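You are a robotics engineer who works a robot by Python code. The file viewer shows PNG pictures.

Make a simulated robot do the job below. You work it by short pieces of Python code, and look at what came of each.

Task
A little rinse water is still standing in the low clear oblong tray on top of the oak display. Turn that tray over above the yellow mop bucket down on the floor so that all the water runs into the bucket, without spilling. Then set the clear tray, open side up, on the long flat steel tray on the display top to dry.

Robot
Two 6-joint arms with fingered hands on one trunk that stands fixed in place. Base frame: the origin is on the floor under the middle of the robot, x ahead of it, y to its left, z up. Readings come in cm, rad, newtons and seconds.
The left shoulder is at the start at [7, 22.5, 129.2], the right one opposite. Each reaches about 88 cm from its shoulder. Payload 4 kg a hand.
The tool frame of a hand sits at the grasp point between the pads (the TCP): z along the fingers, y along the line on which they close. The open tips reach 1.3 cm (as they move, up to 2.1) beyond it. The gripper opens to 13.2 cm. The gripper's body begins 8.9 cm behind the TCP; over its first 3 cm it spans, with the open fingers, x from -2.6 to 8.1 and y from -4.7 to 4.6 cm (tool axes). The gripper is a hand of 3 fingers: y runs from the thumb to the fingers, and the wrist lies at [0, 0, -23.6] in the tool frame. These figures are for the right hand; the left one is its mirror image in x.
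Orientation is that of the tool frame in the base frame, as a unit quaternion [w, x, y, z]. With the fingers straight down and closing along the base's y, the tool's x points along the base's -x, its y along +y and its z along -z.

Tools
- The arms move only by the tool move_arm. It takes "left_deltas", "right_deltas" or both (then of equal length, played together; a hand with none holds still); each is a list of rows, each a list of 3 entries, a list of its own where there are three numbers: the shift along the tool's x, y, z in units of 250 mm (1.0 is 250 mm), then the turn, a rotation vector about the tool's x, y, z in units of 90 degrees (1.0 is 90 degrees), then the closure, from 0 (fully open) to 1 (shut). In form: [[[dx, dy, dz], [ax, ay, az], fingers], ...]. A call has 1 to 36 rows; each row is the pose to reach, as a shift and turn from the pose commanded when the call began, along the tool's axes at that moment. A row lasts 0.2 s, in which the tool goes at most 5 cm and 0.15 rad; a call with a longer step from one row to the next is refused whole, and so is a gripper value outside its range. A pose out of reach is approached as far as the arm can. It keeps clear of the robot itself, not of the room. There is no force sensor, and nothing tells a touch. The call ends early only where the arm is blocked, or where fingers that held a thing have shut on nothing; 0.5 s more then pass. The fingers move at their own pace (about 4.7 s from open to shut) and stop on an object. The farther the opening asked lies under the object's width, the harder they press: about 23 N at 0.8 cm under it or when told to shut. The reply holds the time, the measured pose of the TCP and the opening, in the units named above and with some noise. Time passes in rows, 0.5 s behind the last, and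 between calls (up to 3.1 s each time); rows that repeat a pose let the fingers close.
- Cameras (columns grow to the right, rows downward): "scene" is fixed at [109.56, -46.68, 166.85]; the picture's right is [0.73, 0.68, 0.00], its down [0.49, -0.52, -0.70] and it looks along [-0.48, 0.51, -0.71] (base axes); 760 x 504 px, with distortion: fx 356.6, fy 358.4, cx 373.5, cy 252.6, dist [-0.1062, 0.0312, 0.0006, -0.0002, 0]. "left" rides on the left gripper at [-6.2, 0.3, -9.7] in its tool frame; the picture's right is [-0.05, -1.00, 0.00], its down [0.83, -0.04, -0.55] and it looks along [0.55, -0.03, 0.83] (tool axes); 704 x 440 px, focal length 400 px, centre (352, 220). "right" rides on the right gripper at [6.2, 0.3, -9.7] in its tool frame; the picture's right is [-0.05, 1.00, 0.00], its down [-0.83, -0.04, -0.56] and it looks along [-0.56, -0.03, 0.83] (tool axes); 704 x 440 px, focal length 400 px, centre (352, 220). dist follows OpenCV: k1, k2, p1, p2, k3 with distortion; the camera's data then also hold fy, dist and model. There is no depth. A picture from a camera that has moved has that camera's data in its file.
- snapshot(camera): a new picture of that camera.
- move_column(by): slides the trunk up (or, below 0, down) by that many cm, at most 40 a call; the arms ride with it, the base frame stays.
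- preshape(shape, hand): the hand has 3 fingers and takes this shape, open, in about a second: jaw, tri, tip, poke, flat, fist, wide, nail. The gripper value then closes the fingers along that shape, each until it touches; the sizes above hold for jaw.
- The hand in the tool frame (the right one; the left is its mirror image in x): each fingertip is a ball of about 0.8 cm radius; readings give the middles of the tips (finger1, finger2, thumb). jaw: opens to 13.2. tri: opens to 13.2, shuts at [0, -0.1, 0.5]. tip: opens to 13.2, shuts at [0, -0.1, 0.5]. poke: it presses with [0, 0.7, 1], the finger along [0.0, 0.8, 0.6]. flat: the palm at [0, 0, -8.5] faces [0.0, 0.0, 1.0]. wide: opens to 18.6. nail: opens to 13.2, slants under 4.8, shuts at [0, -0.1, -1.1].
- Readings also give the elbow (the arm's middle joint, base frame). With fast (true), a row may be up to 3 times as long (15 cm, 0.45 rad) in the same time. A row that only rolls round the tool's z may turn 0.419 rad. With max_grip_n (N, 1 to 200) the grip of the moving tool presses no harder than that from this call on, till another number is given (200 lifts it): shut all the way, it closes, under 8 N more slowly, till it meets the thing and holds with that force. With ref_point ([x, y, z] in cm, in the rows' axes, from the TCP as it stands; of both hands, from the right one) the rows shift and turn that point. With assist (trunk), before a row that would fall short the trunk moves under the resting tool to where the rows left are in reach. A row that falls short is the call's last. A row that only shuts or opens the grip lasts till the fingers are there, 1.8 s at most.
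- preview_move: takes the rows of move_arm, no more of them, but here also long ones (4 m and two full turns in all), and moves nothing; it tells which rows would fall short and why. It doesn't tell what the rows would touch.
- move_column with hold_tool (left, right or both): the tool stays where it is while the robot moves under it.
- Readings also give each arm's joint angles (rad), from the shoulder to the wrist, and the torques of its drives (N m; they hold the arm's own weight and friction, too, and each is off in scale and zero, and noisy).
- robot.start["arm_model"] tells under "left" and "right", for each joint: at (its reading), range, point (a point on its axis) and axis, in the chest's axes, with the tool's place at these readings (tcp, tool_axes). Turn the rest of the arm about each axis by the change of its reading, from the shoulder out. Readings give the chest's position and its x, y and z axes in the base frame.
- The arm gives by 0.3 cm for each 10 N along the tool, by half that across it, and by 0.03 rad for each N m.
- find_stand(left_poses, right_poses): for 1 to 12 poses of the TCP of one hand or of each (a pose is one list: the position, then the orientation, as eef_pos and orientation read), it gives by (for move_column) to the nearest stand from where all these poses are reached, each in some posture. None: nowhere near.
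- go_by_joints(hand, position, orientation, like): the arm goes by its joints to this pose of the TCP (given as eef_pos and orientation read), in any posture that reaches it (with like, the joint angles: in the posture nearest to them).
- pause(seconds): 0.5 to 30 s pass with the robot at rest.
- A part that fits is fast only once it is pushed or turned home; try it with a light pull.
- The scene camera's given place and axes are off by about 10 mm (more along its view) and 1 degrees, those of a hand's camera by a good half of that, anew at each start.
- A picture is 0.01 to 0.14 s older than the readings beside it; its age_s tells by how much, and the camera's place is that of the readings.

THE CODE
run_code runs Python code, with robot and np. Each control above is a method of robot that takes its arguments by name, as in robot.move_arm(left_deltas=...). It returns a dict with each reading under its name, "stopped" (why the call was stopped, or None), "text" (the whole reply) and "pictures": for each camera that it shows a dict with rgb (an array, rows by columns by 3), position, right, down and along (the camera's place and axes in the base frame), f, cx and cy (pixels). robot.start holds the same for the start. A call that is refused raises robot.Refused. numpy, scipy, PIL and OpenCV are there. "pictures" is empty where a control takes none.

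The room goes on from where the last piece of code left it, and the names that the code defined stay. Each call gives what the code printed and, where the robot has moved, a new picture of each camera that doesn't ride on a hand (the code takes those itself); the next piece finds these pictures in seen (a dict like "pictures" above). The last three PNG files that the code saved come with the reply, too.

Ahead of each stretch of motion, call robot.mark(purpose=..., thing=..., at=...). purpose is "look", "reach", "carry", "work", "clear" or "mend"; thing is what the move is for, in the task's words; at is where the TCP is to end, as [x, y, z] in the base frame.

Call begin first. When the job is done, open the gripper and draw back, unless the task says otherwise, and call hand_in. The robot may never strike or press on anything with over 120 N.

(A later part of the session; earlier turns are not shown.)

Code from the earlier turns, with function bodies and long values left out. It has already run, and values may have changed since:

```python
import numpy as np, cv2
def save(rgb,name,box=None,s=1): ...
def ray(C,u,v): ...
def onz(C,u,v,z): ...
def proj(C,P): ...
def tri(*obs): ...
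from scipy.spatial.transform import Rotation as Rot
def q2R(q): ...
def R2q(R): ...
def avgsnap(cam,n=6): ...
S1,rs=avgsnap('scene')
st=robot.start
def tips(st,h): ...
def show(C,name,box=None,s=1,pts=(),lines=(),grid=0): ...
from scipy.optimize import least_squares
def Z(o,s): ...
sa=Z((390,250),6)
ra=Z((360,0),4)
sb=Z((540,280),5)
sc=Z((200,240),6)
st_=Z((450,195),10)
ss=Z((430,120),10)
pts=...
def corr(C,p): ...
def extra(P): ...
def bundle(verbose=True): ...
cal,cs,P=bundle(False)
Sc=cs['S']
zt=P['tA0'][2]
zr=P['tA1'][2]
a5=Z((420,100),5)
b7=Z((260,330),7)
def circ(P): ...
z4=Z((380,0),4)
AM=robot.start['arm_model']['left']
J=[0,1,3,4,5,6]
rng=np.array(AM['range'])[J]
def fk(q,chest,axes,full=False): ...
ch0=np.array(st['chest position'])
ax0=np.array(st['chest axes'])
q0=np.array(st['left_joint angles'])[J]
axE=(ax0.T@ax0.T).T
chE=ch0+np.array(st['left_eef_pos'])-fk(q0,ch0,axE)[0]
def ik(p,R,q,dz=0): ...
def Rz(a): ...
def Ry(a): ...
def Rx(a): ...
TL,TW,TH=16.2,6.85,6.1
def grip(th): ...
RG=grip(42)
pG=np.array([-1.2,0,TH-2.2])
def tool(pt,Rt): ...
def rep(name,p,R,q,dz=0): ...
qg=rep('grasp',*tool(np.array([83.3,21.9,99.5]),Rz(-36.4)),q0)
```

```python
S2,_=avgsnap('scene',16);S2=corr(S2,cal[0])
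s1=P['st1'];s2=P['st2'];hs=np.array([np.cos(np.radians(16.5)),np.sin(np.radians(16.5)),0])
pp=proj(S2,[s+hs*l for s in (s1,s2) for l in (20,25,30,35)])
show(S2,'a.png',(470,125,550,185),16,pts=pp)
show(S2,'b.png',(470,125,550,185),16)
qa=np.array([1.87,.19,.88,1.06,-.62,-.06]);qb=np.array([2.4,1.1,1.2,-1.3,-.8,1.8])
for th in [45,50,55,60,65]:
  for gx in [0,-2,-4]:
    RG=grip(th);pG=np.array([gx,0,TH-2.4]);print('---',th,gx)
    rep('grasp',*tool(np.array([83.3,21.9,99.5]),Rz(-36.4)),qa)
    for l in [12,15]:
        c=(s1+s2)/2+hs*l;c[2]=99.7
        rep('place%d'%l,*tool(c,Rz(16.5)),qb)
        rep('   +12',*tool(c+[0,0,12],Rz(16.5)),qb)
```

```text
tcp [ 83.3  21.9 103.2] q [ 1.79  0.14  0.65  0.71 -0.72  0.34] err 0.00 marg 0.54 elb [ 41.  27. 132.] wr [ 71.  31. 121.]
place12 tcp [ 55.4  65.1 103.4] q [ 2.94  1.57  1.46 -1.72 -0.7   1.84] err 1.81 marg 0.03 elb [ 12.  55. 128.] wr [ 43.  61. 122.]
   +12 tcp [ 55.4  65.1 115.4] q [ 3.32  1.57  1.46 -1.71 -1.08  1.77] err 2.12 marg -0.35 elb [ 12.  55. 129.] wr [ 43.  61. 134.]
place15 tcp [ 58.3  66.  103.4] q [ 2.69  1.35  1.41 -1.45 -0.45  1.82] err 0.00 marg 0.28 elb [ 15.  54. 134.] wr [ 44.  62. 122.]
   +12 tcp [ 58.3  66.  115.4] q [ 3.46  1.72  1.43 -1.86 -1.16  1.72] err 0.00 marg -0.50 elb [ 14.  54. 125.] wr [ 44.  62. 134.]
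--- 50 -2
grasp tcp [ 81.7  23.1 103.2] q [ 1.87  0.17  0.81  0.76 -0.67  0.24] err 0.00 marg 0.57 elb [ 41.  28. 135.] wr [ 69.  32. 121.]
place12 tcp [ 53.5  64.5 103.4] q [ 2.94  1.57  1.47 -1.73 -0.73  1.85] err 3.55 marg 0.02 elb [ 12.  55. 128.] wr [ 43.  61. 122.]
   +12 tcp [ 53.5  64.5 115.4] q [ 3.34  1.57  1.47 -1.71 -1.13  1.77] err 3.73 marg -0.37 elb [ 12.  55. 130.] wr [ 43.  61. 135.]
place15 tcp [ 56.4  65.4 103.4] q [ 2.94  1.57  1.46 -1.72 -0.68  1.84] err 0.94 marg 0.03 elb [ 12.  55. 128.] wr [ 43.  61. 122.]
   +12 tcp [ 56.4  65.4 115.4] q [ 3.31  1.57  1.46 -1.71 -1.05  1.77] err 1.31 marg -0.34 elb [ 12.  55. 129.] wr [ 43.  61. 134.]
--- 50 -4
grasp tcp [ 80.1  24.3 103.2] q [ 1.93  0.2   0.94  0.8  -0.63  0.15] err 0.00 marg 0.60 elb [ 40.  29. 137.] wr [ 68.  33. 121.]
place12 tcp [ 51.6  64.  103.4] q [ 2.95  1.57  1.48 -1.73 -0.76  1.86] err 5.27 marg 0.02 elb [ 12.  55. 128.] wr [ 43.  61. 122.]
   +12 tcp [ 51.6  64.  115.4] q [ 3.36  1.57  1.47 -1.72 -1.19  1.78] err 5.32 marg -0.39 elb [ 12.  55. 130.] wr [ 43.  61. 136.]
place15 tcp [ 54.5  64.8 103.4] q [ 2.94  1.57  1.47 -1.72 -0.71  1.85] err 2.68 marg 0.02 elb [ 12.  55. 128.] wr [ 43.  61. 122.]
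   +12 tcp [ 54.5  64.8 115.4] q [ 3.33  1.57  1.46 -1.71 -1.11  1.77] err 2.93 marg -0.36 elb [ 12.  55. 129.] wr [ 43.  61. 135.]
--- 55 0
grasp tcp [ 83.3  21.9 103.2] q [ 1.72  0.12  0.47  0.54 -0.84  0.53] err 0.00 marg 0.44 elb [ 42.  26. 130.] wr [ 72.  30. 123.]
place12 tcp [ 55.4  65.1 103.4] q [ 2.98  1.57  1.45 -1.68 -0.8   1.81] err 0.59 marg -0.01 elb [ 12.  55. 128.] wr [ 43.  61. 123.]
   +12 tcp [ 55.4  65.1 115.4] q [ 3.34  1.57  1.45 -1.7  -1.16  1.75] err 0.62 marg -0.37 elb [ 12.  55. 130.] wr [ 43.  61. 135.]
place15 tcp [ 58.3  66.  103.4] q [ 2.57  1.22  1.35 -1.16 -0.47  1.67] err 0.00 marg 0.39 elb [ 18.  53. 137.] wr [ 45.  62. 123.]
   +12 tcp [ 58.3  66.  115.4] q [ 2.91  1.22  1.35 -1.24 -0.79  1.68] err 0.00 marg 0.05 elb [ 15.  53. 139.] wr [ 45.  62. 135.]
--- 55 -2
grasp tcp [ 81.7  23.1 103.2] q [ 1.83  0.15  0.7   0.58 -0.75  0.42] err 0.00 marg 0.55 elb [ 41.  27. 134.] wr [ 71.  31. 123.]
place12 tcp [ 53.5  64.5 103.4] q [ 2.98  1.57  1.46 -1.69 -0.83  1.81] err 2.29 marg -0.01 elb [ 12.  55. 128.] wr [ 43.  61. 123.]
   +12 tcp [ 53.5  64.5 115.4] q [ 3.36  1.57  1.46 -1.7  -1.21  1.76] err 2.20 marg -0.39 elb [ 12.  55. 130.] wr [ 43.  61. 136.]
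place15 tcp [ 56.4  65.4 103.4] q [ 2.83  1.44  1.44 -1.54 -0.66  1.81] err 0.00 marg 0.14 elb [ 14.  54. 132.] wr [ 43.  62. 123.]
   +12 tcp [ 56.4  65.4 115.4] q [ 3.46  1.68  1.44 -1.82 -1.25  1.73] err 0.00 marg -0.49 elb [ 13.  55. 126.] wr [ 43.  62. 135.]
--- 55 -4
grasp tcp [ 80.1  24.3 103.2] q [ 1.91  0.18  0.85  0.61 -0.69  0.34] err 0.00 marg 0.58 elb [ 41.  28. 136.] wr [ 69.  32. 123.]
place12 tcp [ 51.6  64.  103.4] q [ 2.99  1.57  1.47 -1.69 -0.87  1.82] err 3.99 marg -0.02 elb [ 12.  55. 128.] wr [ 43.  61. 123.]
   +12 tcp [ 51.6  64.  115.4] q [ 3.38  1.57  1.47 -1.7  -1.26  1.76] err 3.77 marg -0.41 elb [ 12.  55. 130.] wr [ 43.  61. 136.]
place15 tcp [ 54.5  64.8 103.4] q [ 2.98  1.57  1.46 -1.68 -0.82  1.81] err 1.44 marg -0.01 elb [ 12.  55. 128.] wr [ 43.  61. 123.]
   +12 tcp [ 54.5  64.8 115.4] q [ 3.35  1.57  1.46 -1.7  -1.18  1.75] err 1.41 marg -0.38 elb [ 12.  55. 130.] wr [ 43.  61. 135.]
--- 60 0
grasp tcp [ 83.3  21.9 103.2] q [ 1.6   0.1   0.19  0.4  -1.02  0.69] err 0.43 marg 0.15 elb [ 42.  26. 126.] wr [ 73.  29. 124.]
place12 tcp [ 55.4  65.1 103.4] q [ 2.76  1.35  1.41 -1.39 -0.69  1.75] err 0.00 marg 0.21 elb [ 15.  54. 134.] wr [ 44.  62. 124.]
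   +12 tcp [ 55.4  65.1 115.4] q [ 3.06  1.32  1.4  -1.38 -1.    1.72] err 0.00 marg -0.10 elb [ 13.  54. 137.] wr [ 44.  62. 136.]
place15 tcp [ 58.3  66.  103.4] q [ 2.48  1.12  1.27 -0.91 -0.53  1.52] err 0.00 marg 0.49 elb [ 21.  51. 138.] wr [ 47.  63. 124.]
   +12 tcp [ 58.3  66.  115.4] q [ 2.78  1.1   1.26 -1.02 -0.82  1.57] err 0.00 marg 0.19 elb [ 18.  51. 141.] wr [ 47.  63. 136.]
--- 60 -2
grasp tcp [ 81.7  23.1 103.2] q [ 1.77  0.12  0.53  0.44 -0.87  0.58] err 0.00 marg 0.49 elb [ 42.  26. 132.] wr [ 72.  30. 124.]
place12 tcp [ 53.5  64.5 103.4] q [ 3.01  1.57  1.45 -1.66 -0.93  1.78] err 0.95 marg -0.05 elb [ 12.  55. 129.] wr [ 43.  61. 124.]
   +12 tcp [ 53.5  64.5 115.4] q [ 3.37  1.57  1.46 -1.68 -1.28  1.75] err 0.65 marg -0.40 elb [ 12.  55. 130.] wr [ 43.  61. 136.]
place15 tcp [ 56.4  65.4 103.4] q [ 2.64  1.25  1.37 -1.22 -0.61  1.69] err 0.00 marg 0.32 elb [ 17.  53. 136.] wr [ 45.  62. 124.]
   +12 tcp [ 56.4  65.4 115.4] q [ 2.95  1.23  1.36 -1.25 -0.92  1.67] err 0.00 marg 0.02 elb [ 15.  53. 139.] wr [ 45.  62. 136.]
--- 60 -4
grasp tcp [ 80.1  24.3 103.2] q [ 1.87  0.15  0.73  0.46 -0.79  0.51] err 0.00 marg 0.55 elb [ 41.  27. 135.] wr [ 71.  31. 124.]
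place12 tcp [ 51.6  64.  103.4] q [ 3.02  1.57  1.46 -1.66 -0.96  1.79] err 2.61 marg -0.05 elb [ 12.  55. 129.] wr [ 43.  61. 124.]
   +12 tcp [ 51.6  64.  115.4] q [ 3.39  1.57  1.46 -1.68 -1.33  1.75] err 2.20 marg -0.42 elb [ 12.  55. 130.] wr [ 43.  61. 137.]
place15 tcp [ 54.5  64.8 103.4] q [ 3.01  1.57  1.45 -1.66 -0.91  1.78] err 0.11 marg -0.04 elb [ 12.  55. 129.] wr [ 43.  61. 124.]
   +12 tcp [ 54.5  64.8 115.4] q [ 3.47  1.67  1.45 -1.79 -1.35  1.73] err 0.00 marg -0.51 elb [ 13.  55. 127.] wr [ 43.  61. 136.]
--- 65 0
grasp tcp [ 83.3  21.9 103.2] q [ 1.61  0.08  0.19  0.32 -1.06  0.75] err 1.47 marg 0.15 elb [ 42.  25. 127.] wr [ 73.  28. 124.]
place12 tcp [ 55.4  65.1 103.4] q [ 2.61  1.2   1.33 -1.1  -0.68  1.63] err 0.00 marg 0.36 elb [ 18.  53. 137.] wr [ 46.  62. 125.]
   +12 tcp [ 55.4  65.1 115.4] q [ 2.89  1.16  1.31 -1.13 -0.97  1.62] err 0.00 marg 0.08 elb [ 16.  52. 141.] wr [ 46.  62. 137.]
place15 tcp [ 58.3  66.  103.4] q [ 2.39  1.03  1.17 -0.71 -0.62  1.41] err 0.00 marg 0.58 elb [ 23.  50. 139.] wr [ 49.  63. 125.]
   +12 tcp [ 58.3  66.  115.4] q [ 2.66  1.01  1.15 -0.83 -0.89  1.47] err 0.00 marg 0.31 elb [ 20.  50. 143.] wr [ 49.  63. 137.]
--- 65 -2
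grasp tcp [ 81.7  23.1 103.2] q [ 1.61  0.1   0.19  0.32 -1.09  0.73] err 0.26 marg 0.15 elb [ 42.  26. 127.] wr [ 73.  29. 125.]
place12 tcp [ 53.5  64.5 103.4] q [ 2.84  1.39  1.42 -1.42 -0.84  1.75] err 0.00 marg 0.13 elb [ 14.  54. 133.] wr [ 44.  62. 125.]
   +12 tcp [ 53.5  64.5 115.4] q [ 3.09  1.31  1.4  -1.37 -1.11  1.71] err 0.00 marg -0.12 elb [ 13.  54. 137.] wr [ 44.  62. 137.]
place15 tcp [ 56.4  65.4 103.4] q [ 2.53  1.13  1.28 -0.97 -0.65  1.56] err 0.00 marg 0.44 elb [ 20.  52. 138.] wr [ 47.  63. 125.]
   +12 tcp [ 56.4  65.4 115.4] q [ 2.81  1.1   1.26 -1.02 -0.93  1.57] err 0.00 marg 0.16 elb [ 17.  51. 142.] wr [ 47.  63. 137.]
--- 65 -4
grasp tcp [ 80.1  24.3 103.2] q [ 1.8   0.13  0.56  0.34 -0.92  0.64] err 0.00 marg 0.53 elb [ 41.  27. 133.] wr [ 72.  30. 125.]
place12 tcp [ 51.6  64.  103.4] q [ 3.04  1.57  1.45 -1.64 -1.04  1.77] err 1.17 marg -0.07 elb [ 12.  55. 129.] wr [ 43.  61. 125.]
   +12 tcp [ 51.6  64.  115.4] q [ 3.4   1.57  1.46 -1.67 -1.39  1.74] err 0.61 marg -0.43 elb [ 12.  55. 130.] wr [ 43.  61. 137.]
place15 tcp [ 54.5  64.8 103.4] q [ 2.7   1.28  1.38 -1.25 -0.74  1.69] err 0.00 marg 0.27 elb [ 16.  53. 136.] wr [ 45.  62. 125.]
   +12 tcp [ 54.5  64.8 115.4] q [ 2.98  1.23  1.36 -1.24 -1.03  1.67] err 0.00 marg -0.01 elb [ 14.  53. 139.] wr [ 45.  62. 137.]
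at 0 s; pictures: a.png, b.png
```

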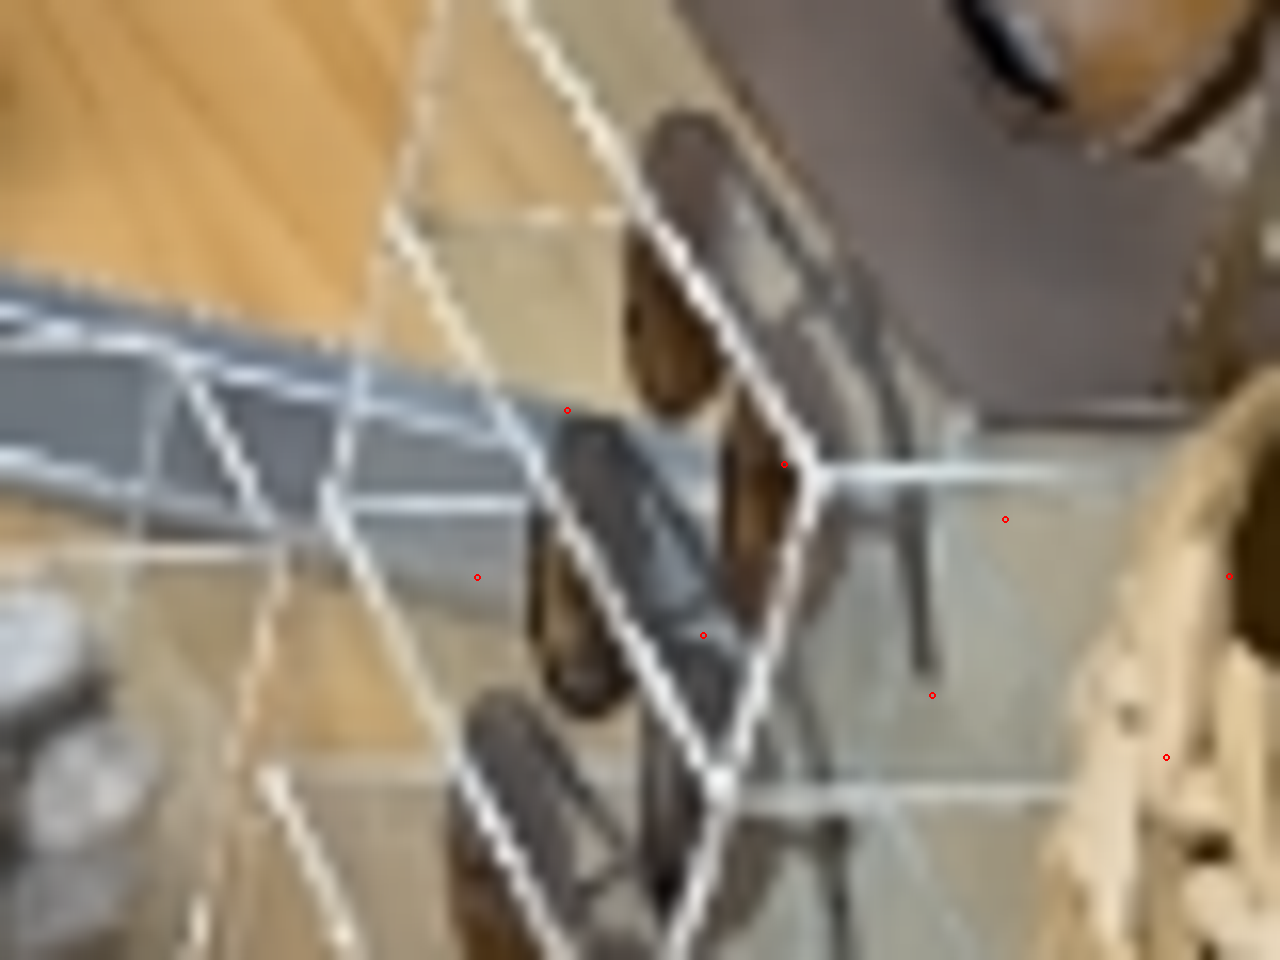

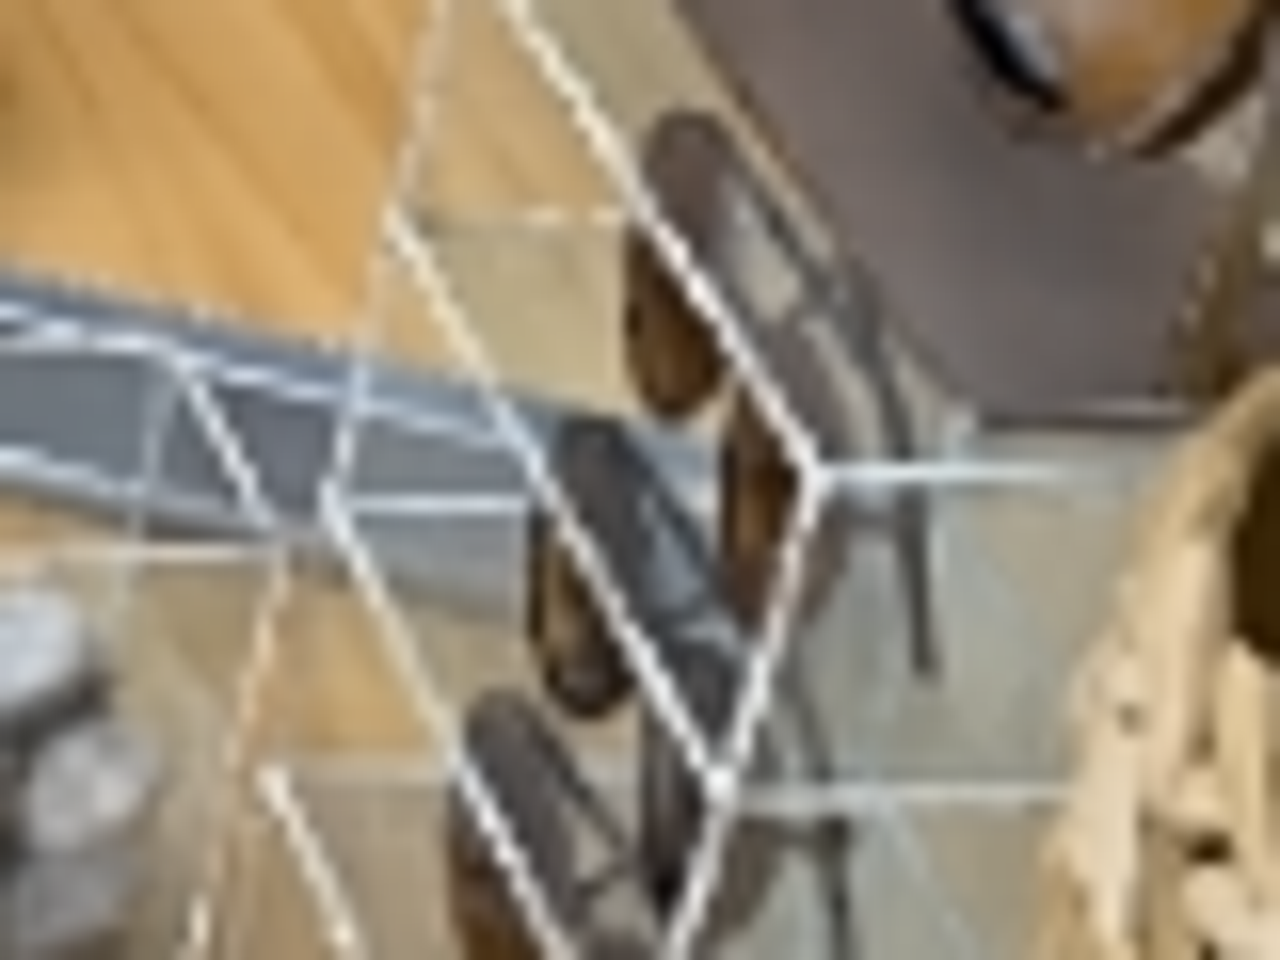

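```python
cmd={'p':np.array(st['left_eef_pos']),'R':q2R(st['left_orientation'])}
def rows_of(poses):
    out=[]
    for p,R,g in poses:
        out.append([list(map(float,cmd['R'].T@(p-cmd['p'])/25)),list(map(float,Rot.from_matrix(cmd['R'].T@R).as_rotvec()/(np.pi/2))),float(g)])
    return out
for th,gx in [(55,0),(58,-1.5),(60,-1.5),(62,-1.5),(65,-1.5)]:
    RG=grip(th);pG=np.array([gx,0,TH-2.4])
    c=(s1+s2)/2+hs*14.5;c[2]=99.7
    ps=[(*tool(np.array([79,24,112]),Rz(-36.4)),.3),(*tool(np.array([83.3,21.9,99.5]),Rz(-36.4)),.3),(*tool(np.array([62,30,114]),Rz(-10)),.3),(*tool(c+[0,0,13],Rz(16.5)),.3),(*tool(c,Rz(16.5)),.3)]
    r=robot.preview_move(left_deltas=rows_of(ps));print(th,gx,r['text'])
print(r.keys())
```

```text
55 0 left hand would fall short: row 2 (row 2: the arm is stretched; short by 4.1 cm and 0.0 rad; another posture of the arm reaches the last pose; with assist the robot looks for a place from which the rows are in reach)
left fingertips at the last pose, as now bent (base frame): [[56.8, 73.3, 103.8], [54.9, 72.7, 102.4], [60.0, 58.7, 103.2]]
58 -1.5 left hand would fall short: row 2 (row 2: the arm is stretched; short by 2.9 cm and 0.0 rad; another posture of the arm reaches the last pose; with assist the robot looks for a place from which the rows are in reach)
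left fingertips at the last pose, as now bent (base frame): [[55.4, 72.9, 103.7], [53.4, 72.3, 102.4], [58.6, 58.3, 103.2]]
60 -1.5 left hand would fall short: row 2 (row 2: the arm is stretched; short by 4.4 cm and 0.0 rad; another posture of the arm reaches the last pose; with assist the robot looks for a place from which the rows are in reach)
left fingertips at the last pose, as now bent (base frame): [[55.4, 72.9, 103.7], [53.4, 72.3, 102.5], [58.6, 58.3, 103.2]]
62 -1.5 left hand would fall short: row 2 (row 2: the arm is stretched; short by 6.5 cm and 0.0 rad; another posture of the arm reaches the last pose; with assist the robot looks for a place from which the rows are in reach)
left fingertips at the last pose, as now bent (base frame): [[55.4, 72.9, 103.6], [53.4, 72.3, 102.5], [58.6, 58.3, 103.1]]
65 -1.5 left hand would fall short: row 2 (row 2: the arm is stretched; short by 9.1 cm and 0.0 rad; another posture of the arm reaches the last pose; with assist the robot looks for a place from which the rows are in reach)
left fingertips at the last pose, as now bent (base frame): [[55.4, 72.9, 103.6], [53.3, 72.3, 102.5], [58.5, 58.3, 103.1]]
dict_keys(['stopped', 'text', 'left hand would fall short', 'left fingertips at the last pose, as now bent (base frame)', 'pictures'])
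at 0 s; pictures: scene
```

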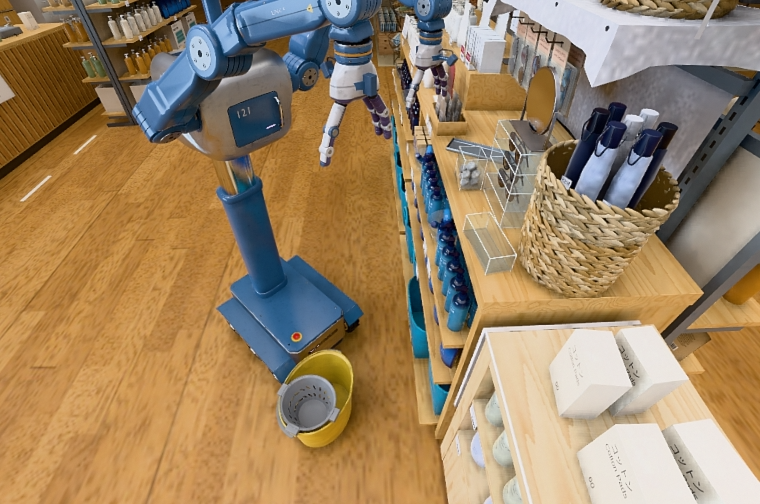

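```python
def prev(ps):
    r=robot.preview_move(left_deltas=rows_of(ps));return r['text'].split('\n')[0]
for th in [40,45,50,55,60]:
  for gx in [2,0,-2,-4]:
    RG=grip(th);pG=np.array([gx,0,TH-2.4])
    g=tool(np.array([83.3,21.9,99.5]),Rz(-36.4))
    ps=[(*tool(np.array([72,28,108]),Rz(-36.4)),.3),(*g,.3)]
    w=g[0]-23.6*g[1][:,2]
    print(th,gx,w,'%.1f'%np.linalg.norm(w-[7.05,22.5,129.2]),prev(ps)[:130])
```

```text
40 2 [ 70.36  31.44 118.37] 64.8 left hand would fall short: row 2 (row 2: the arm is stretched; short by 0.4 cm and 0.0 rad; the last pose is in reach with the tr
40 0 [ 68.75  32.63 118.37] 63.5 every row is in reach
40 -2 [ 67.14  33.82 118.37] 62.1 every row is in reach
40 -4 [ 65.53  35.   118.37] 60.8 every row is in reach
45 2 [ 71.48  30.62 119.89] 65.6 left hand would fall short: row 2 (row 2: the arm is stretched; short by 1.4 cm and 0.0 rad; no clear posture reaches the last pos
45 0 [ 69.87  31.8  119.89] 64.2 every row is in reach
45 -2 [ 68.26  32.99 119.89] 62.8 every row is in reach
45 -4 [ 66.65  34.18 119.89] 61.4 every row is in reach
50 2 [ 72.7   29.72 121.28] 66.5 left hand would fall short: row 2 (row 2: the arm is stretched; short by 2.6 cm and 0.0 rad; no clear posture reaches the last pos
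50 0 [ 71.09  30.9  121.28] 65.1 left hand would fall short: row 2 (row 2: the arm is stretched; short by 0.6 cm and 0.0 rad; the last pose is in reach with the tr
50 -2 [ 69.48  32.09 121.28] 63.7 every row is in reach
50 -4 [ 67.87  33.28 121.28] 62.3 every row is in reach
55 2 [ 74.01  28.75 122.53] 67.6 left hand would fall short: row 2 (row 2: the arm is stretched; short by 4.1 cm and 0.0 rad; no clear posture reaches the last pos
55 0 [ 72.4   29.93 122.53] 66.1 left hand would fall short: row 2 (row 2: the arm is stretched; short by 2.1 cm and 0.0 rad; no clear posture reaches the last pos
55 -2 [ 70.79  31.12 122.53] 64.7 every row is in reach
55 -4 [ 69.19  32.31 122.53] 63.3 every row is in reach
60 2 [ 75.41  27.72 123.64] 68.8 left hand would fall short: row 2 (row 2: joint 3 at its end (1 is at the shoulder); short by 5.9 cm and 0.0 rad; no clear posture
60 0 [ 73.8   28.9  123.64] 67.3 left hand would fall short: row 2 (row 2: the arm is stretched; short by 3.7 cm and 0.0 rad; no clear posture reaches the last pos
60 -2 [ 72.19  30.09 123.64] 65.8 left hand would fall short: row 2 (row 2: the arm is stretched; short by 1.7 cm and 0.0 rad; no clear posture reaches the last pos
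60 -4 [ 70.58  31.28 123.64] 64.4 every row is in reach
at 0 s; pictures: scene
```

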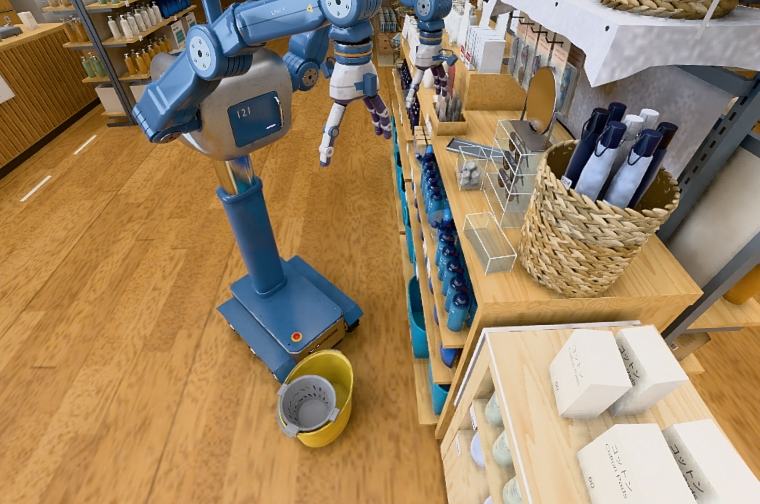

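```python
for th in [40,45,50,55,60]:
  for l in [12,14,16,18]:
    RG=grip(th);pG=np.array([0,0,TH-2.4])
    c=(s1+s2)/2+hs*l;c[2]=99.7
    g=tool(c,Rz(16.5))
    ps=[(*tool(np.array([62,35,108]),Rz(0)),.3),(*tool(np.array([62,58,104]),Rz(16.5)),.3),(*g,.3),(*tool(c+[0,0,4],Rz(16.5)),.3),(*tool(c+[0,0,8],Rz(16.5)),.3),(*tool(c+[0,0,13],Rz(16.5)),.3)]
    w=g[0]-23.6*g[1][:,2]
    print(th,l,w,prev(ps)[:230])
```

```text
40 12 [ 38.1   59.98 118.57] left hand would fall short: row 1, 2, 3, 4, 5, 6 (row 1: joint 6 at its end (1 is at the shoulder); short by 2.8 cm and 0.122 rad; the last pose is in reach with the trunk moved by -35.0 cm; with assist the robot looks for a place
40 14 [ 40.01  60.55 118.57] left hand would fall short: row 1, 2, 4, 5, 6 (row 1: joint 6 at its end (1 is at the shoulder); short by 2.8 cm and 0.122 rad; the last pose is in reach with the trunk moved by -35.0 cm; with assist the robot looks for a place fr
40 16 [ 41.93  61.12 118.57] left hand would fall short: row 1, 2 (row 1: joint 6 at its end (1 is at the shoulder); short by 2.8 cm and 0.122 rad; the last pose is in reach with the trunk moved by -25.0 cm; with assist the robot looks for a place from which 
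40 18 [ 43.85  61.68 118.57] left hand would fall short: row 1, 2, 3 (row 1: joint 6 at its end (1 is at the shoulder); short by 2.8 cm and 0.122 rad; another posture of the arm reaches the last pose; with assist the robot looks for a place from which the row
45 12 [ 39.43  60.38 120.09] left hand would fall short: row 1, 2, 3, 4, 5, 6 (row 1: joint 6 at its end (1 is at the shoulder); short by 1.5 cm and 0.052 rad; the last pose is in reach with the trunk moved by -35.0 cm; with assist the robot looks for a place
45 14 [ 41.35  60.94 120.09] left hand would fall short: row 1, 2, 5, 6 (row 1: joint 6 at its end (1 is at the shoulder); short by 1.5 cm and 0.052 rad; the last pose is in reach with the trunk moved by -25.0 cm; with assist the robot looks for a place from 
45 16 [ 43.26  61.51 120.09] left hand would fall short: row 1, 2 (row 1: joint 6 at its end (1 is at the shoulder); short by 1.5 cm and 0.052 rad; another posture of the arm reaches the last pose; with assist the robot looks for a place from which the rows a
45 18 [ 45.18  62.08 120.09] left hand would fall short: row 1, 2 (row 1: joint 6 at its end (1 is at the shoulder); short by 1.5 cm and 0.052 rad; another posture of the arm reaches the last pose; with assist the robot looks for a place from which the rows a
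50 12 [ 40.88  60.81 121.48] left hand would fall short: row 4, 5, 6 (row 4: joint 1 at its end (1 is at the shoulder); short by 2.1 cm and 0.0 rad; the last pose is in reach with the trunk moved by -25.0 cm; with assist the robot looks for a place from which
50 14 [ 42.8   61.37 121.48] every row is in reach
50 16 [ 44.72  61.94 121.48] every row is in reach
50 18 [ 46.64  62.51 121.48] every row is in reach
55 12 [ 42.45  61.27 122.73] every row is in reach
55 14 [ 44.37  61.84 122.73] every row is in reach
55 16 [ 46.29  62.41 122.73] every row is in reach
55 18 [ 48.2   62.97 122.73] every row is in reach
60 12 [ 44.12  61.76 123.84] every row is in reach
60 14 [ 46.03  62.33 123.84] every row is in reach
60 16 [ 47.95  62.9  123.84] every row is in reach
60 18 [ 49.87  63.47 123.84] every row is in reach
at 0 s; pictures: scene
```

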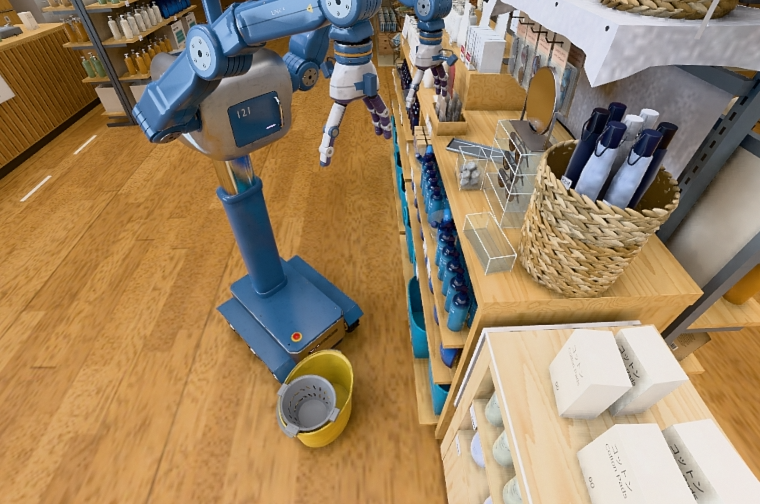

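```python
from scipy.interpolate import PchipInterpolator, CubicSpline
from scipy.spatial.transform import Slerp
def timed(f,vp=4.2,vr=0.13,ramp=3,N=400):
    ss_=np.linspace(0,1,N);ps=[f(s) for s in ss_]
    vpf=vp if callable(vp) else (lambda s:vp);vrf=vr if callable(vr) else (lambda s:vr)
    d=[max(np.linalg.norm(b[0]-a[0])/vpf(s),Rot.from_matrix(a[1].T@b[1]).magnitude()/vrf(s),1e-9) for a,b,s in zip(ps,ps[1:],ss_)]
    cum=np.r_[0,np.cumsum(d)];L=cum[-1]
    n=1
    while True:
        k=np.arange(n)+.5;w=np.minimum(1,np.minimum(k,n-k)/ramp)
        if w.sum()>=L: break
        n+=1
    u=np.cumsum(w)/w.sum()*L
    return [f(float(np.interp(x,cum,ss_))) for x in u]
def bez(P,s):
    P=[np.array(p,float) for p in P]
    while len(P)>1: P=[a*(1-s)+b*s for a,b in zip(P,P[1:])]
    return P[0]
def slerp(A,B,s): return A@Rot.from_rotvec(Rot.from_matrix(A.T@B).as_rotvec()*s).as_matrix()
last={'r':st}
def go(ps,**kw):
    r=robot.move_arm(left_deltas=rows_of(ps),**kw);last['r']=r
    print('stopped:',r['stopped']);print('\n'.join(l for l in r['text'].split('\n') if not l.startswith('right_') or 'eef' in l))
    pm=np.array(r['left_eef_pos']);Rm=q2R(r['left_orientation'])
    print('err',pm-ps[-1][0],np.degrees(Rot.from_matrix(Rm@ps[-1][1].T).as_rotvec()))
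    cmd['p'],cmd['R']=ps[-1][0].copy(),ps[-1][1].copy()
    return r
def chk(ps,dz=0,every=1):
    q=np.array(last['r']['left_joint angles'])[J]
    for i,(p,R,g) in enumerate(ps):
        if i%every==0 or i==len(ps)-1: q=rep(str(i),p,R,q,dz)
        else: q=ik(p,R,q,dz)[0]
RG=grip(55);pG=np.array([-3.5,0,TH-2.4])
Rt0=Rz(-36.4);c0=np.array([83.3,21.9,99.5])
p1,R1_=tool(c0+Rt0@[0,-1.5,12],Rt0)
p0,R0_=cmd['p'].copy(),cmd['R'].copy()
ps=timed(lambda s:(bez([p0,[66,27,121],p1],s),slerp(R0_,R1_,s),0.32*min(1,s*1.4)))
print(p1,len(ps));chk(ps);print(prev(ps))
```

```text
[ 79.59  22.77 115.2 ] 12
0 tcp [ 48.8  37.3 125.6] q [ 2.98  0.5   1.72 -0.52 -1.25  1.62] err 0.00 marg -0.02 elb [ 17.  38. 156.] wr [ 49.  37. 149.]
1 tcp [ 50.5  36.3 125.2] q [ 2.94  0.47  1.7  -0.47 -1.2   1.58] err 0.00 marg 0.02 elb [ 19.  37. 157.] wr [ 50.  37. 149.]
2 tcp [ 53.4  34.6 124.4] q [ 2.88  0.41  1.66 -0.39 -1.12  1.5 ] err 0.00 marg 0.09 elb [ 21.  35. 157.] wr [ 51.  35. 148.]
3 tcp [ 56.8  32.7 123.4] q [ 2.8   0.35  1.61 -0.29 -1.03  1.39] err 0.00 marg 0.17 elb [ 23.  33. 156.] wr [ 53.  34. 147.]
4 tcp [ 60.2  30.9 122.3] q [ 2.72  0.3   1.55 -0.18 -0.95  1.28] err 0.00 marg 0.25 elb [ 25.  32. 156.] wr [ 56.  33. 145.]
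5 tcp [ 63.7  29.2 121.2] q [ 2.64  0.25  1.48 -0.07 -0.89  1.16] err 0.00 marg 0.33 elb [ 28.  31. 155.] wr [ 58.  32. 144.]
6 tcp [ 67.2  27.6 120. ] q [ 2.55  0.22  1.4   0.04 -0.84  1.03] err 0.00 marg 0.42 elb [ 30.  30. 153.] wr [ 60.  31. 142.]
7 tcp [ 70.7  26.  118.7] q [ 2.45  0.19  1.3   0.16 -0.8   0.89] err 0.00 marg 0.52 elb [ 32.  29. 151.] wr [ 62.  31. 140.]
8 tcp [ 74.3  24.6 117.4] q [ 2.34  0.17  1.17  0.29 -0.78  0.74] err 0.00 marg 0.58 elb [ 35.  28. 149.] wr [ 65.  31. 138.]
9 tcp [ 77.2  23.5 116.2] q [ 2.24  0.16  1.05  0.4  -0.79  0.61] err 0.00 marg 0.56 elb [ 37.  28. 146.] wr [ 67.  31. 136.]
10 tcp [ 79.   23.  115.5] q [ 2.17  0.16  0.96  0.46 -0.8   0.54] err 0.00 marg 0.56 elb [ 38.  28. 144.] wr [ 68.  31. 135.]
11 tcp [ 79.6  22.8 115.2] q [ 2.14  0.15  0.92  0.48 -0.81  0.52] err 0.00 marg 0.56 elb [ 38.  27. 143.] wr [ 69.  31. 135.]
every row is in reach
at 0 s; pictures: scene
```

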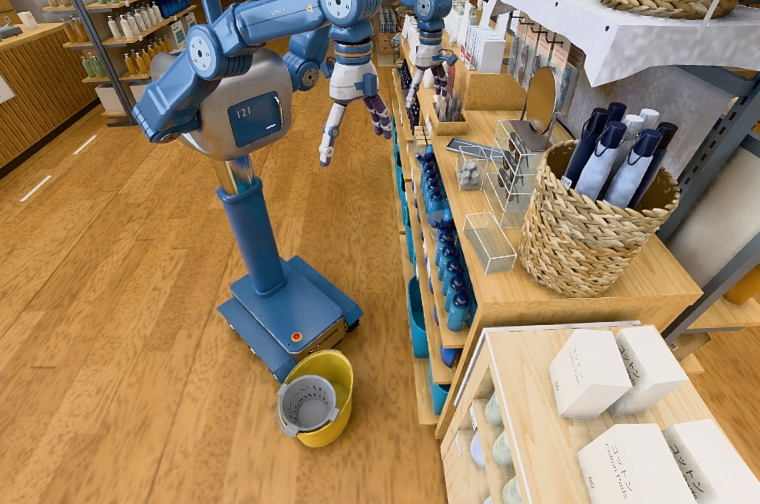

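```python
robot.mark(purpose='reach',thing='low clear oblong tray',at=[80.9,23.7,103.2])
r=go(ps)
L2,_=avgsnap('left');S3,_=avgsnap('scene');st2=r
def boxlines(C,c,Rt,L=None,W=None,H=None):
    L=L or TL;W=W or TW;H=H or TH
    b=np.array([[L/2,-W/2,0],[L/2,W/2,0],[-L/2,W/2,0],[-L/2,-W/2,0]]);t=b+[0,0,H]
    b=proj(C,c+b@Rt.T);t=proj(C,c+t@Rt.T)
    return [list(b)+[b[0]],list(t)+[t[0]]]+[[x,y] for x,y in zip(b,t)]
L2c=corr(L2,cal[2]);S3c=corr(S3,cal[0])
show(L2c,'l.png',None,2,lines=boxlines(L2c,c0,Rt0),pts=proj(L2c,tips(r,'left')))
show(S3c,'a.png',(410,60,590,290),5,pts=proj(S3c,tips(r,'left')))
q=np.array(r['left_joint angles'])[J]
print('model1',fk(q,ch0,ax0)[0],'model2',fk(q,chE,axE)[0])
```

```text
stopped: None
clock: 3.6
left_eef_pos: [79.52, 22.85, 115.46]
left_orientation: [0.284, 0.3, 0.906, -0.095]
left_finger_gap: 8.99
left_shape: jaw
left_fingertips: [[-1.21, 5.31, 0.54], [1.23, 5.37, 0.52], [0.0, -5.37, 0.44]]
left_joint angles: [2.147, 0.157, 0.0, 0.915, 0.469, -0.819, 0.524]
left_joint torques: [17.89, -0.97, 0.91, -6.71, 0.16, 0.5, 0.03]
left_elbow: [35.22, 27.66, 144.17]
right_eef_pos: [63.05, -4.92, 133.19]
left joints allow a turn about the tool's z of: [3.491, -2.443]
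trunk travel left (down, up): [-82.5, 1.5]
chest position: [2.54, -0.04, 129.2]
chest axes: [[0.9998, 0.0003, -0.0192], [-0.0003, 1.0, 0.0], [0.0192, 0.0, 0.9998]]
err [-0.07  0.08  0.26] [ 0.01  0.19 -0.27]
model1 [ 77.26  22.85 117.02] model2 [ 79.49  22.9  115.44]
at 4 s; pictures: scene, l.png, a.png
```

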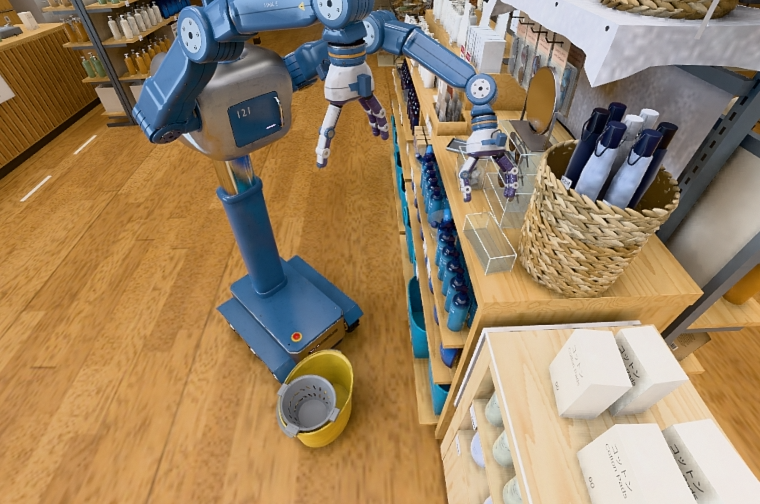

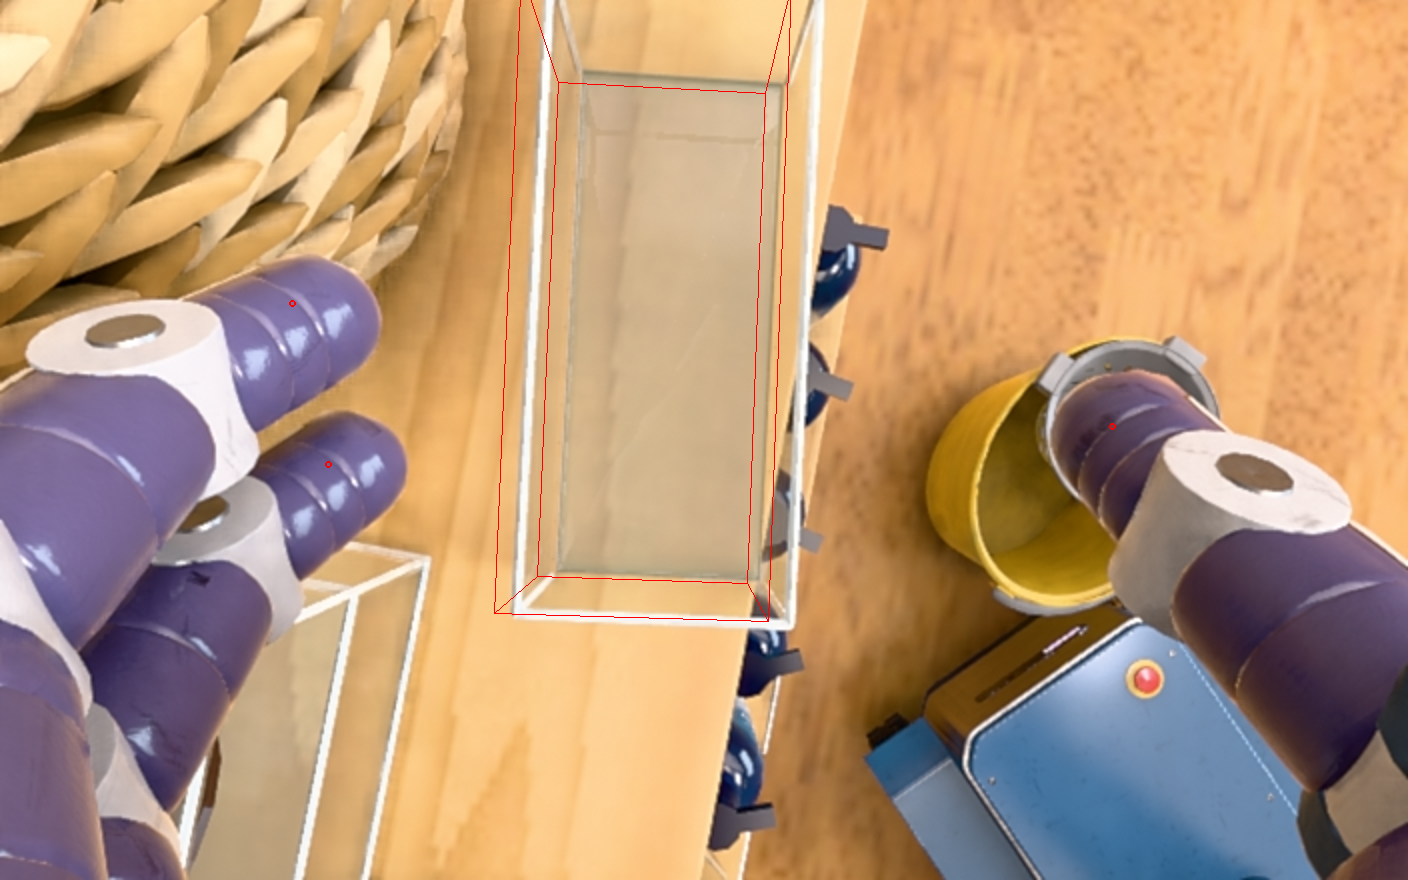

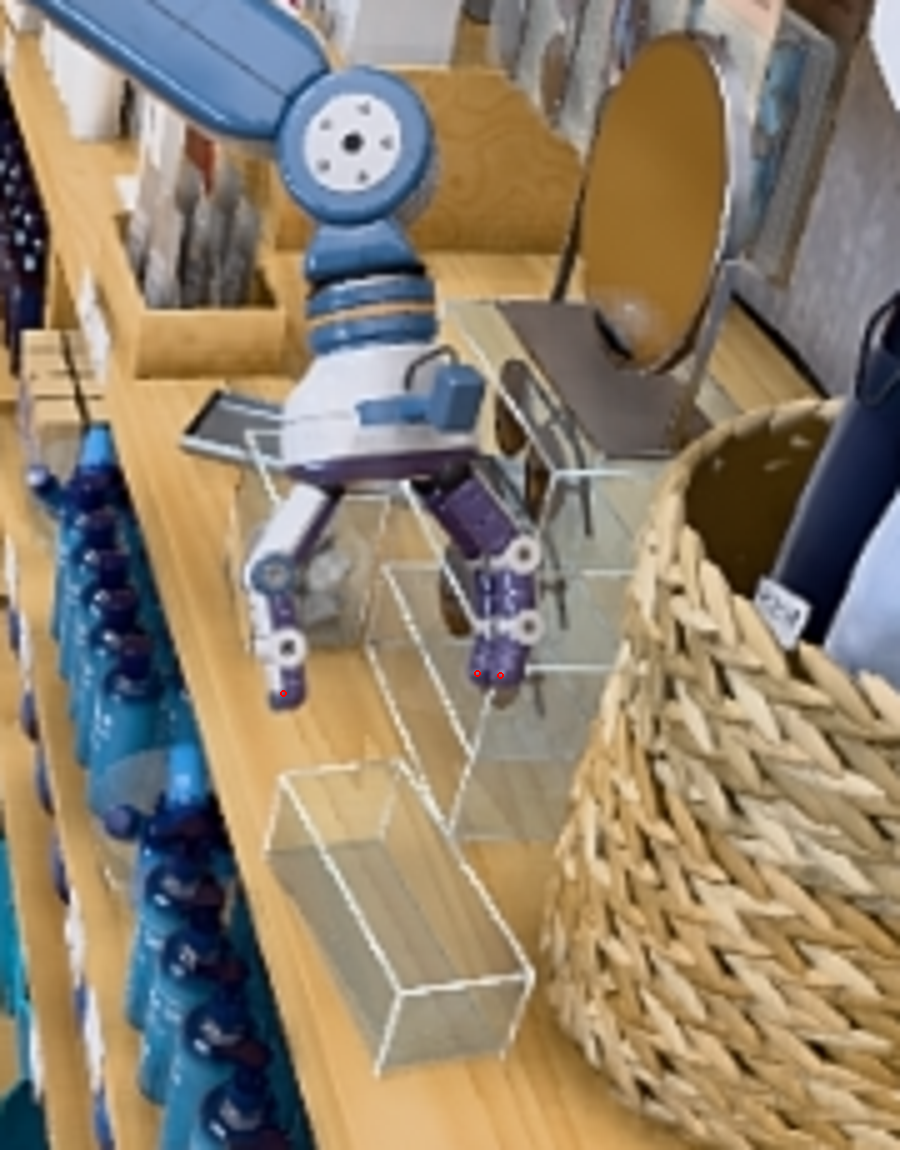

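```python
show(L2,'l.png',(160,0,440,330),4)
show(L2,'l2.png',(420,150,680,440),4)
show(S3,'a.png',(450,130,530,210),12,pts=proj(S3c,tips(r,'left')))
```

```text
at 4 s; pictures: l.png, l2.png, a.png
```

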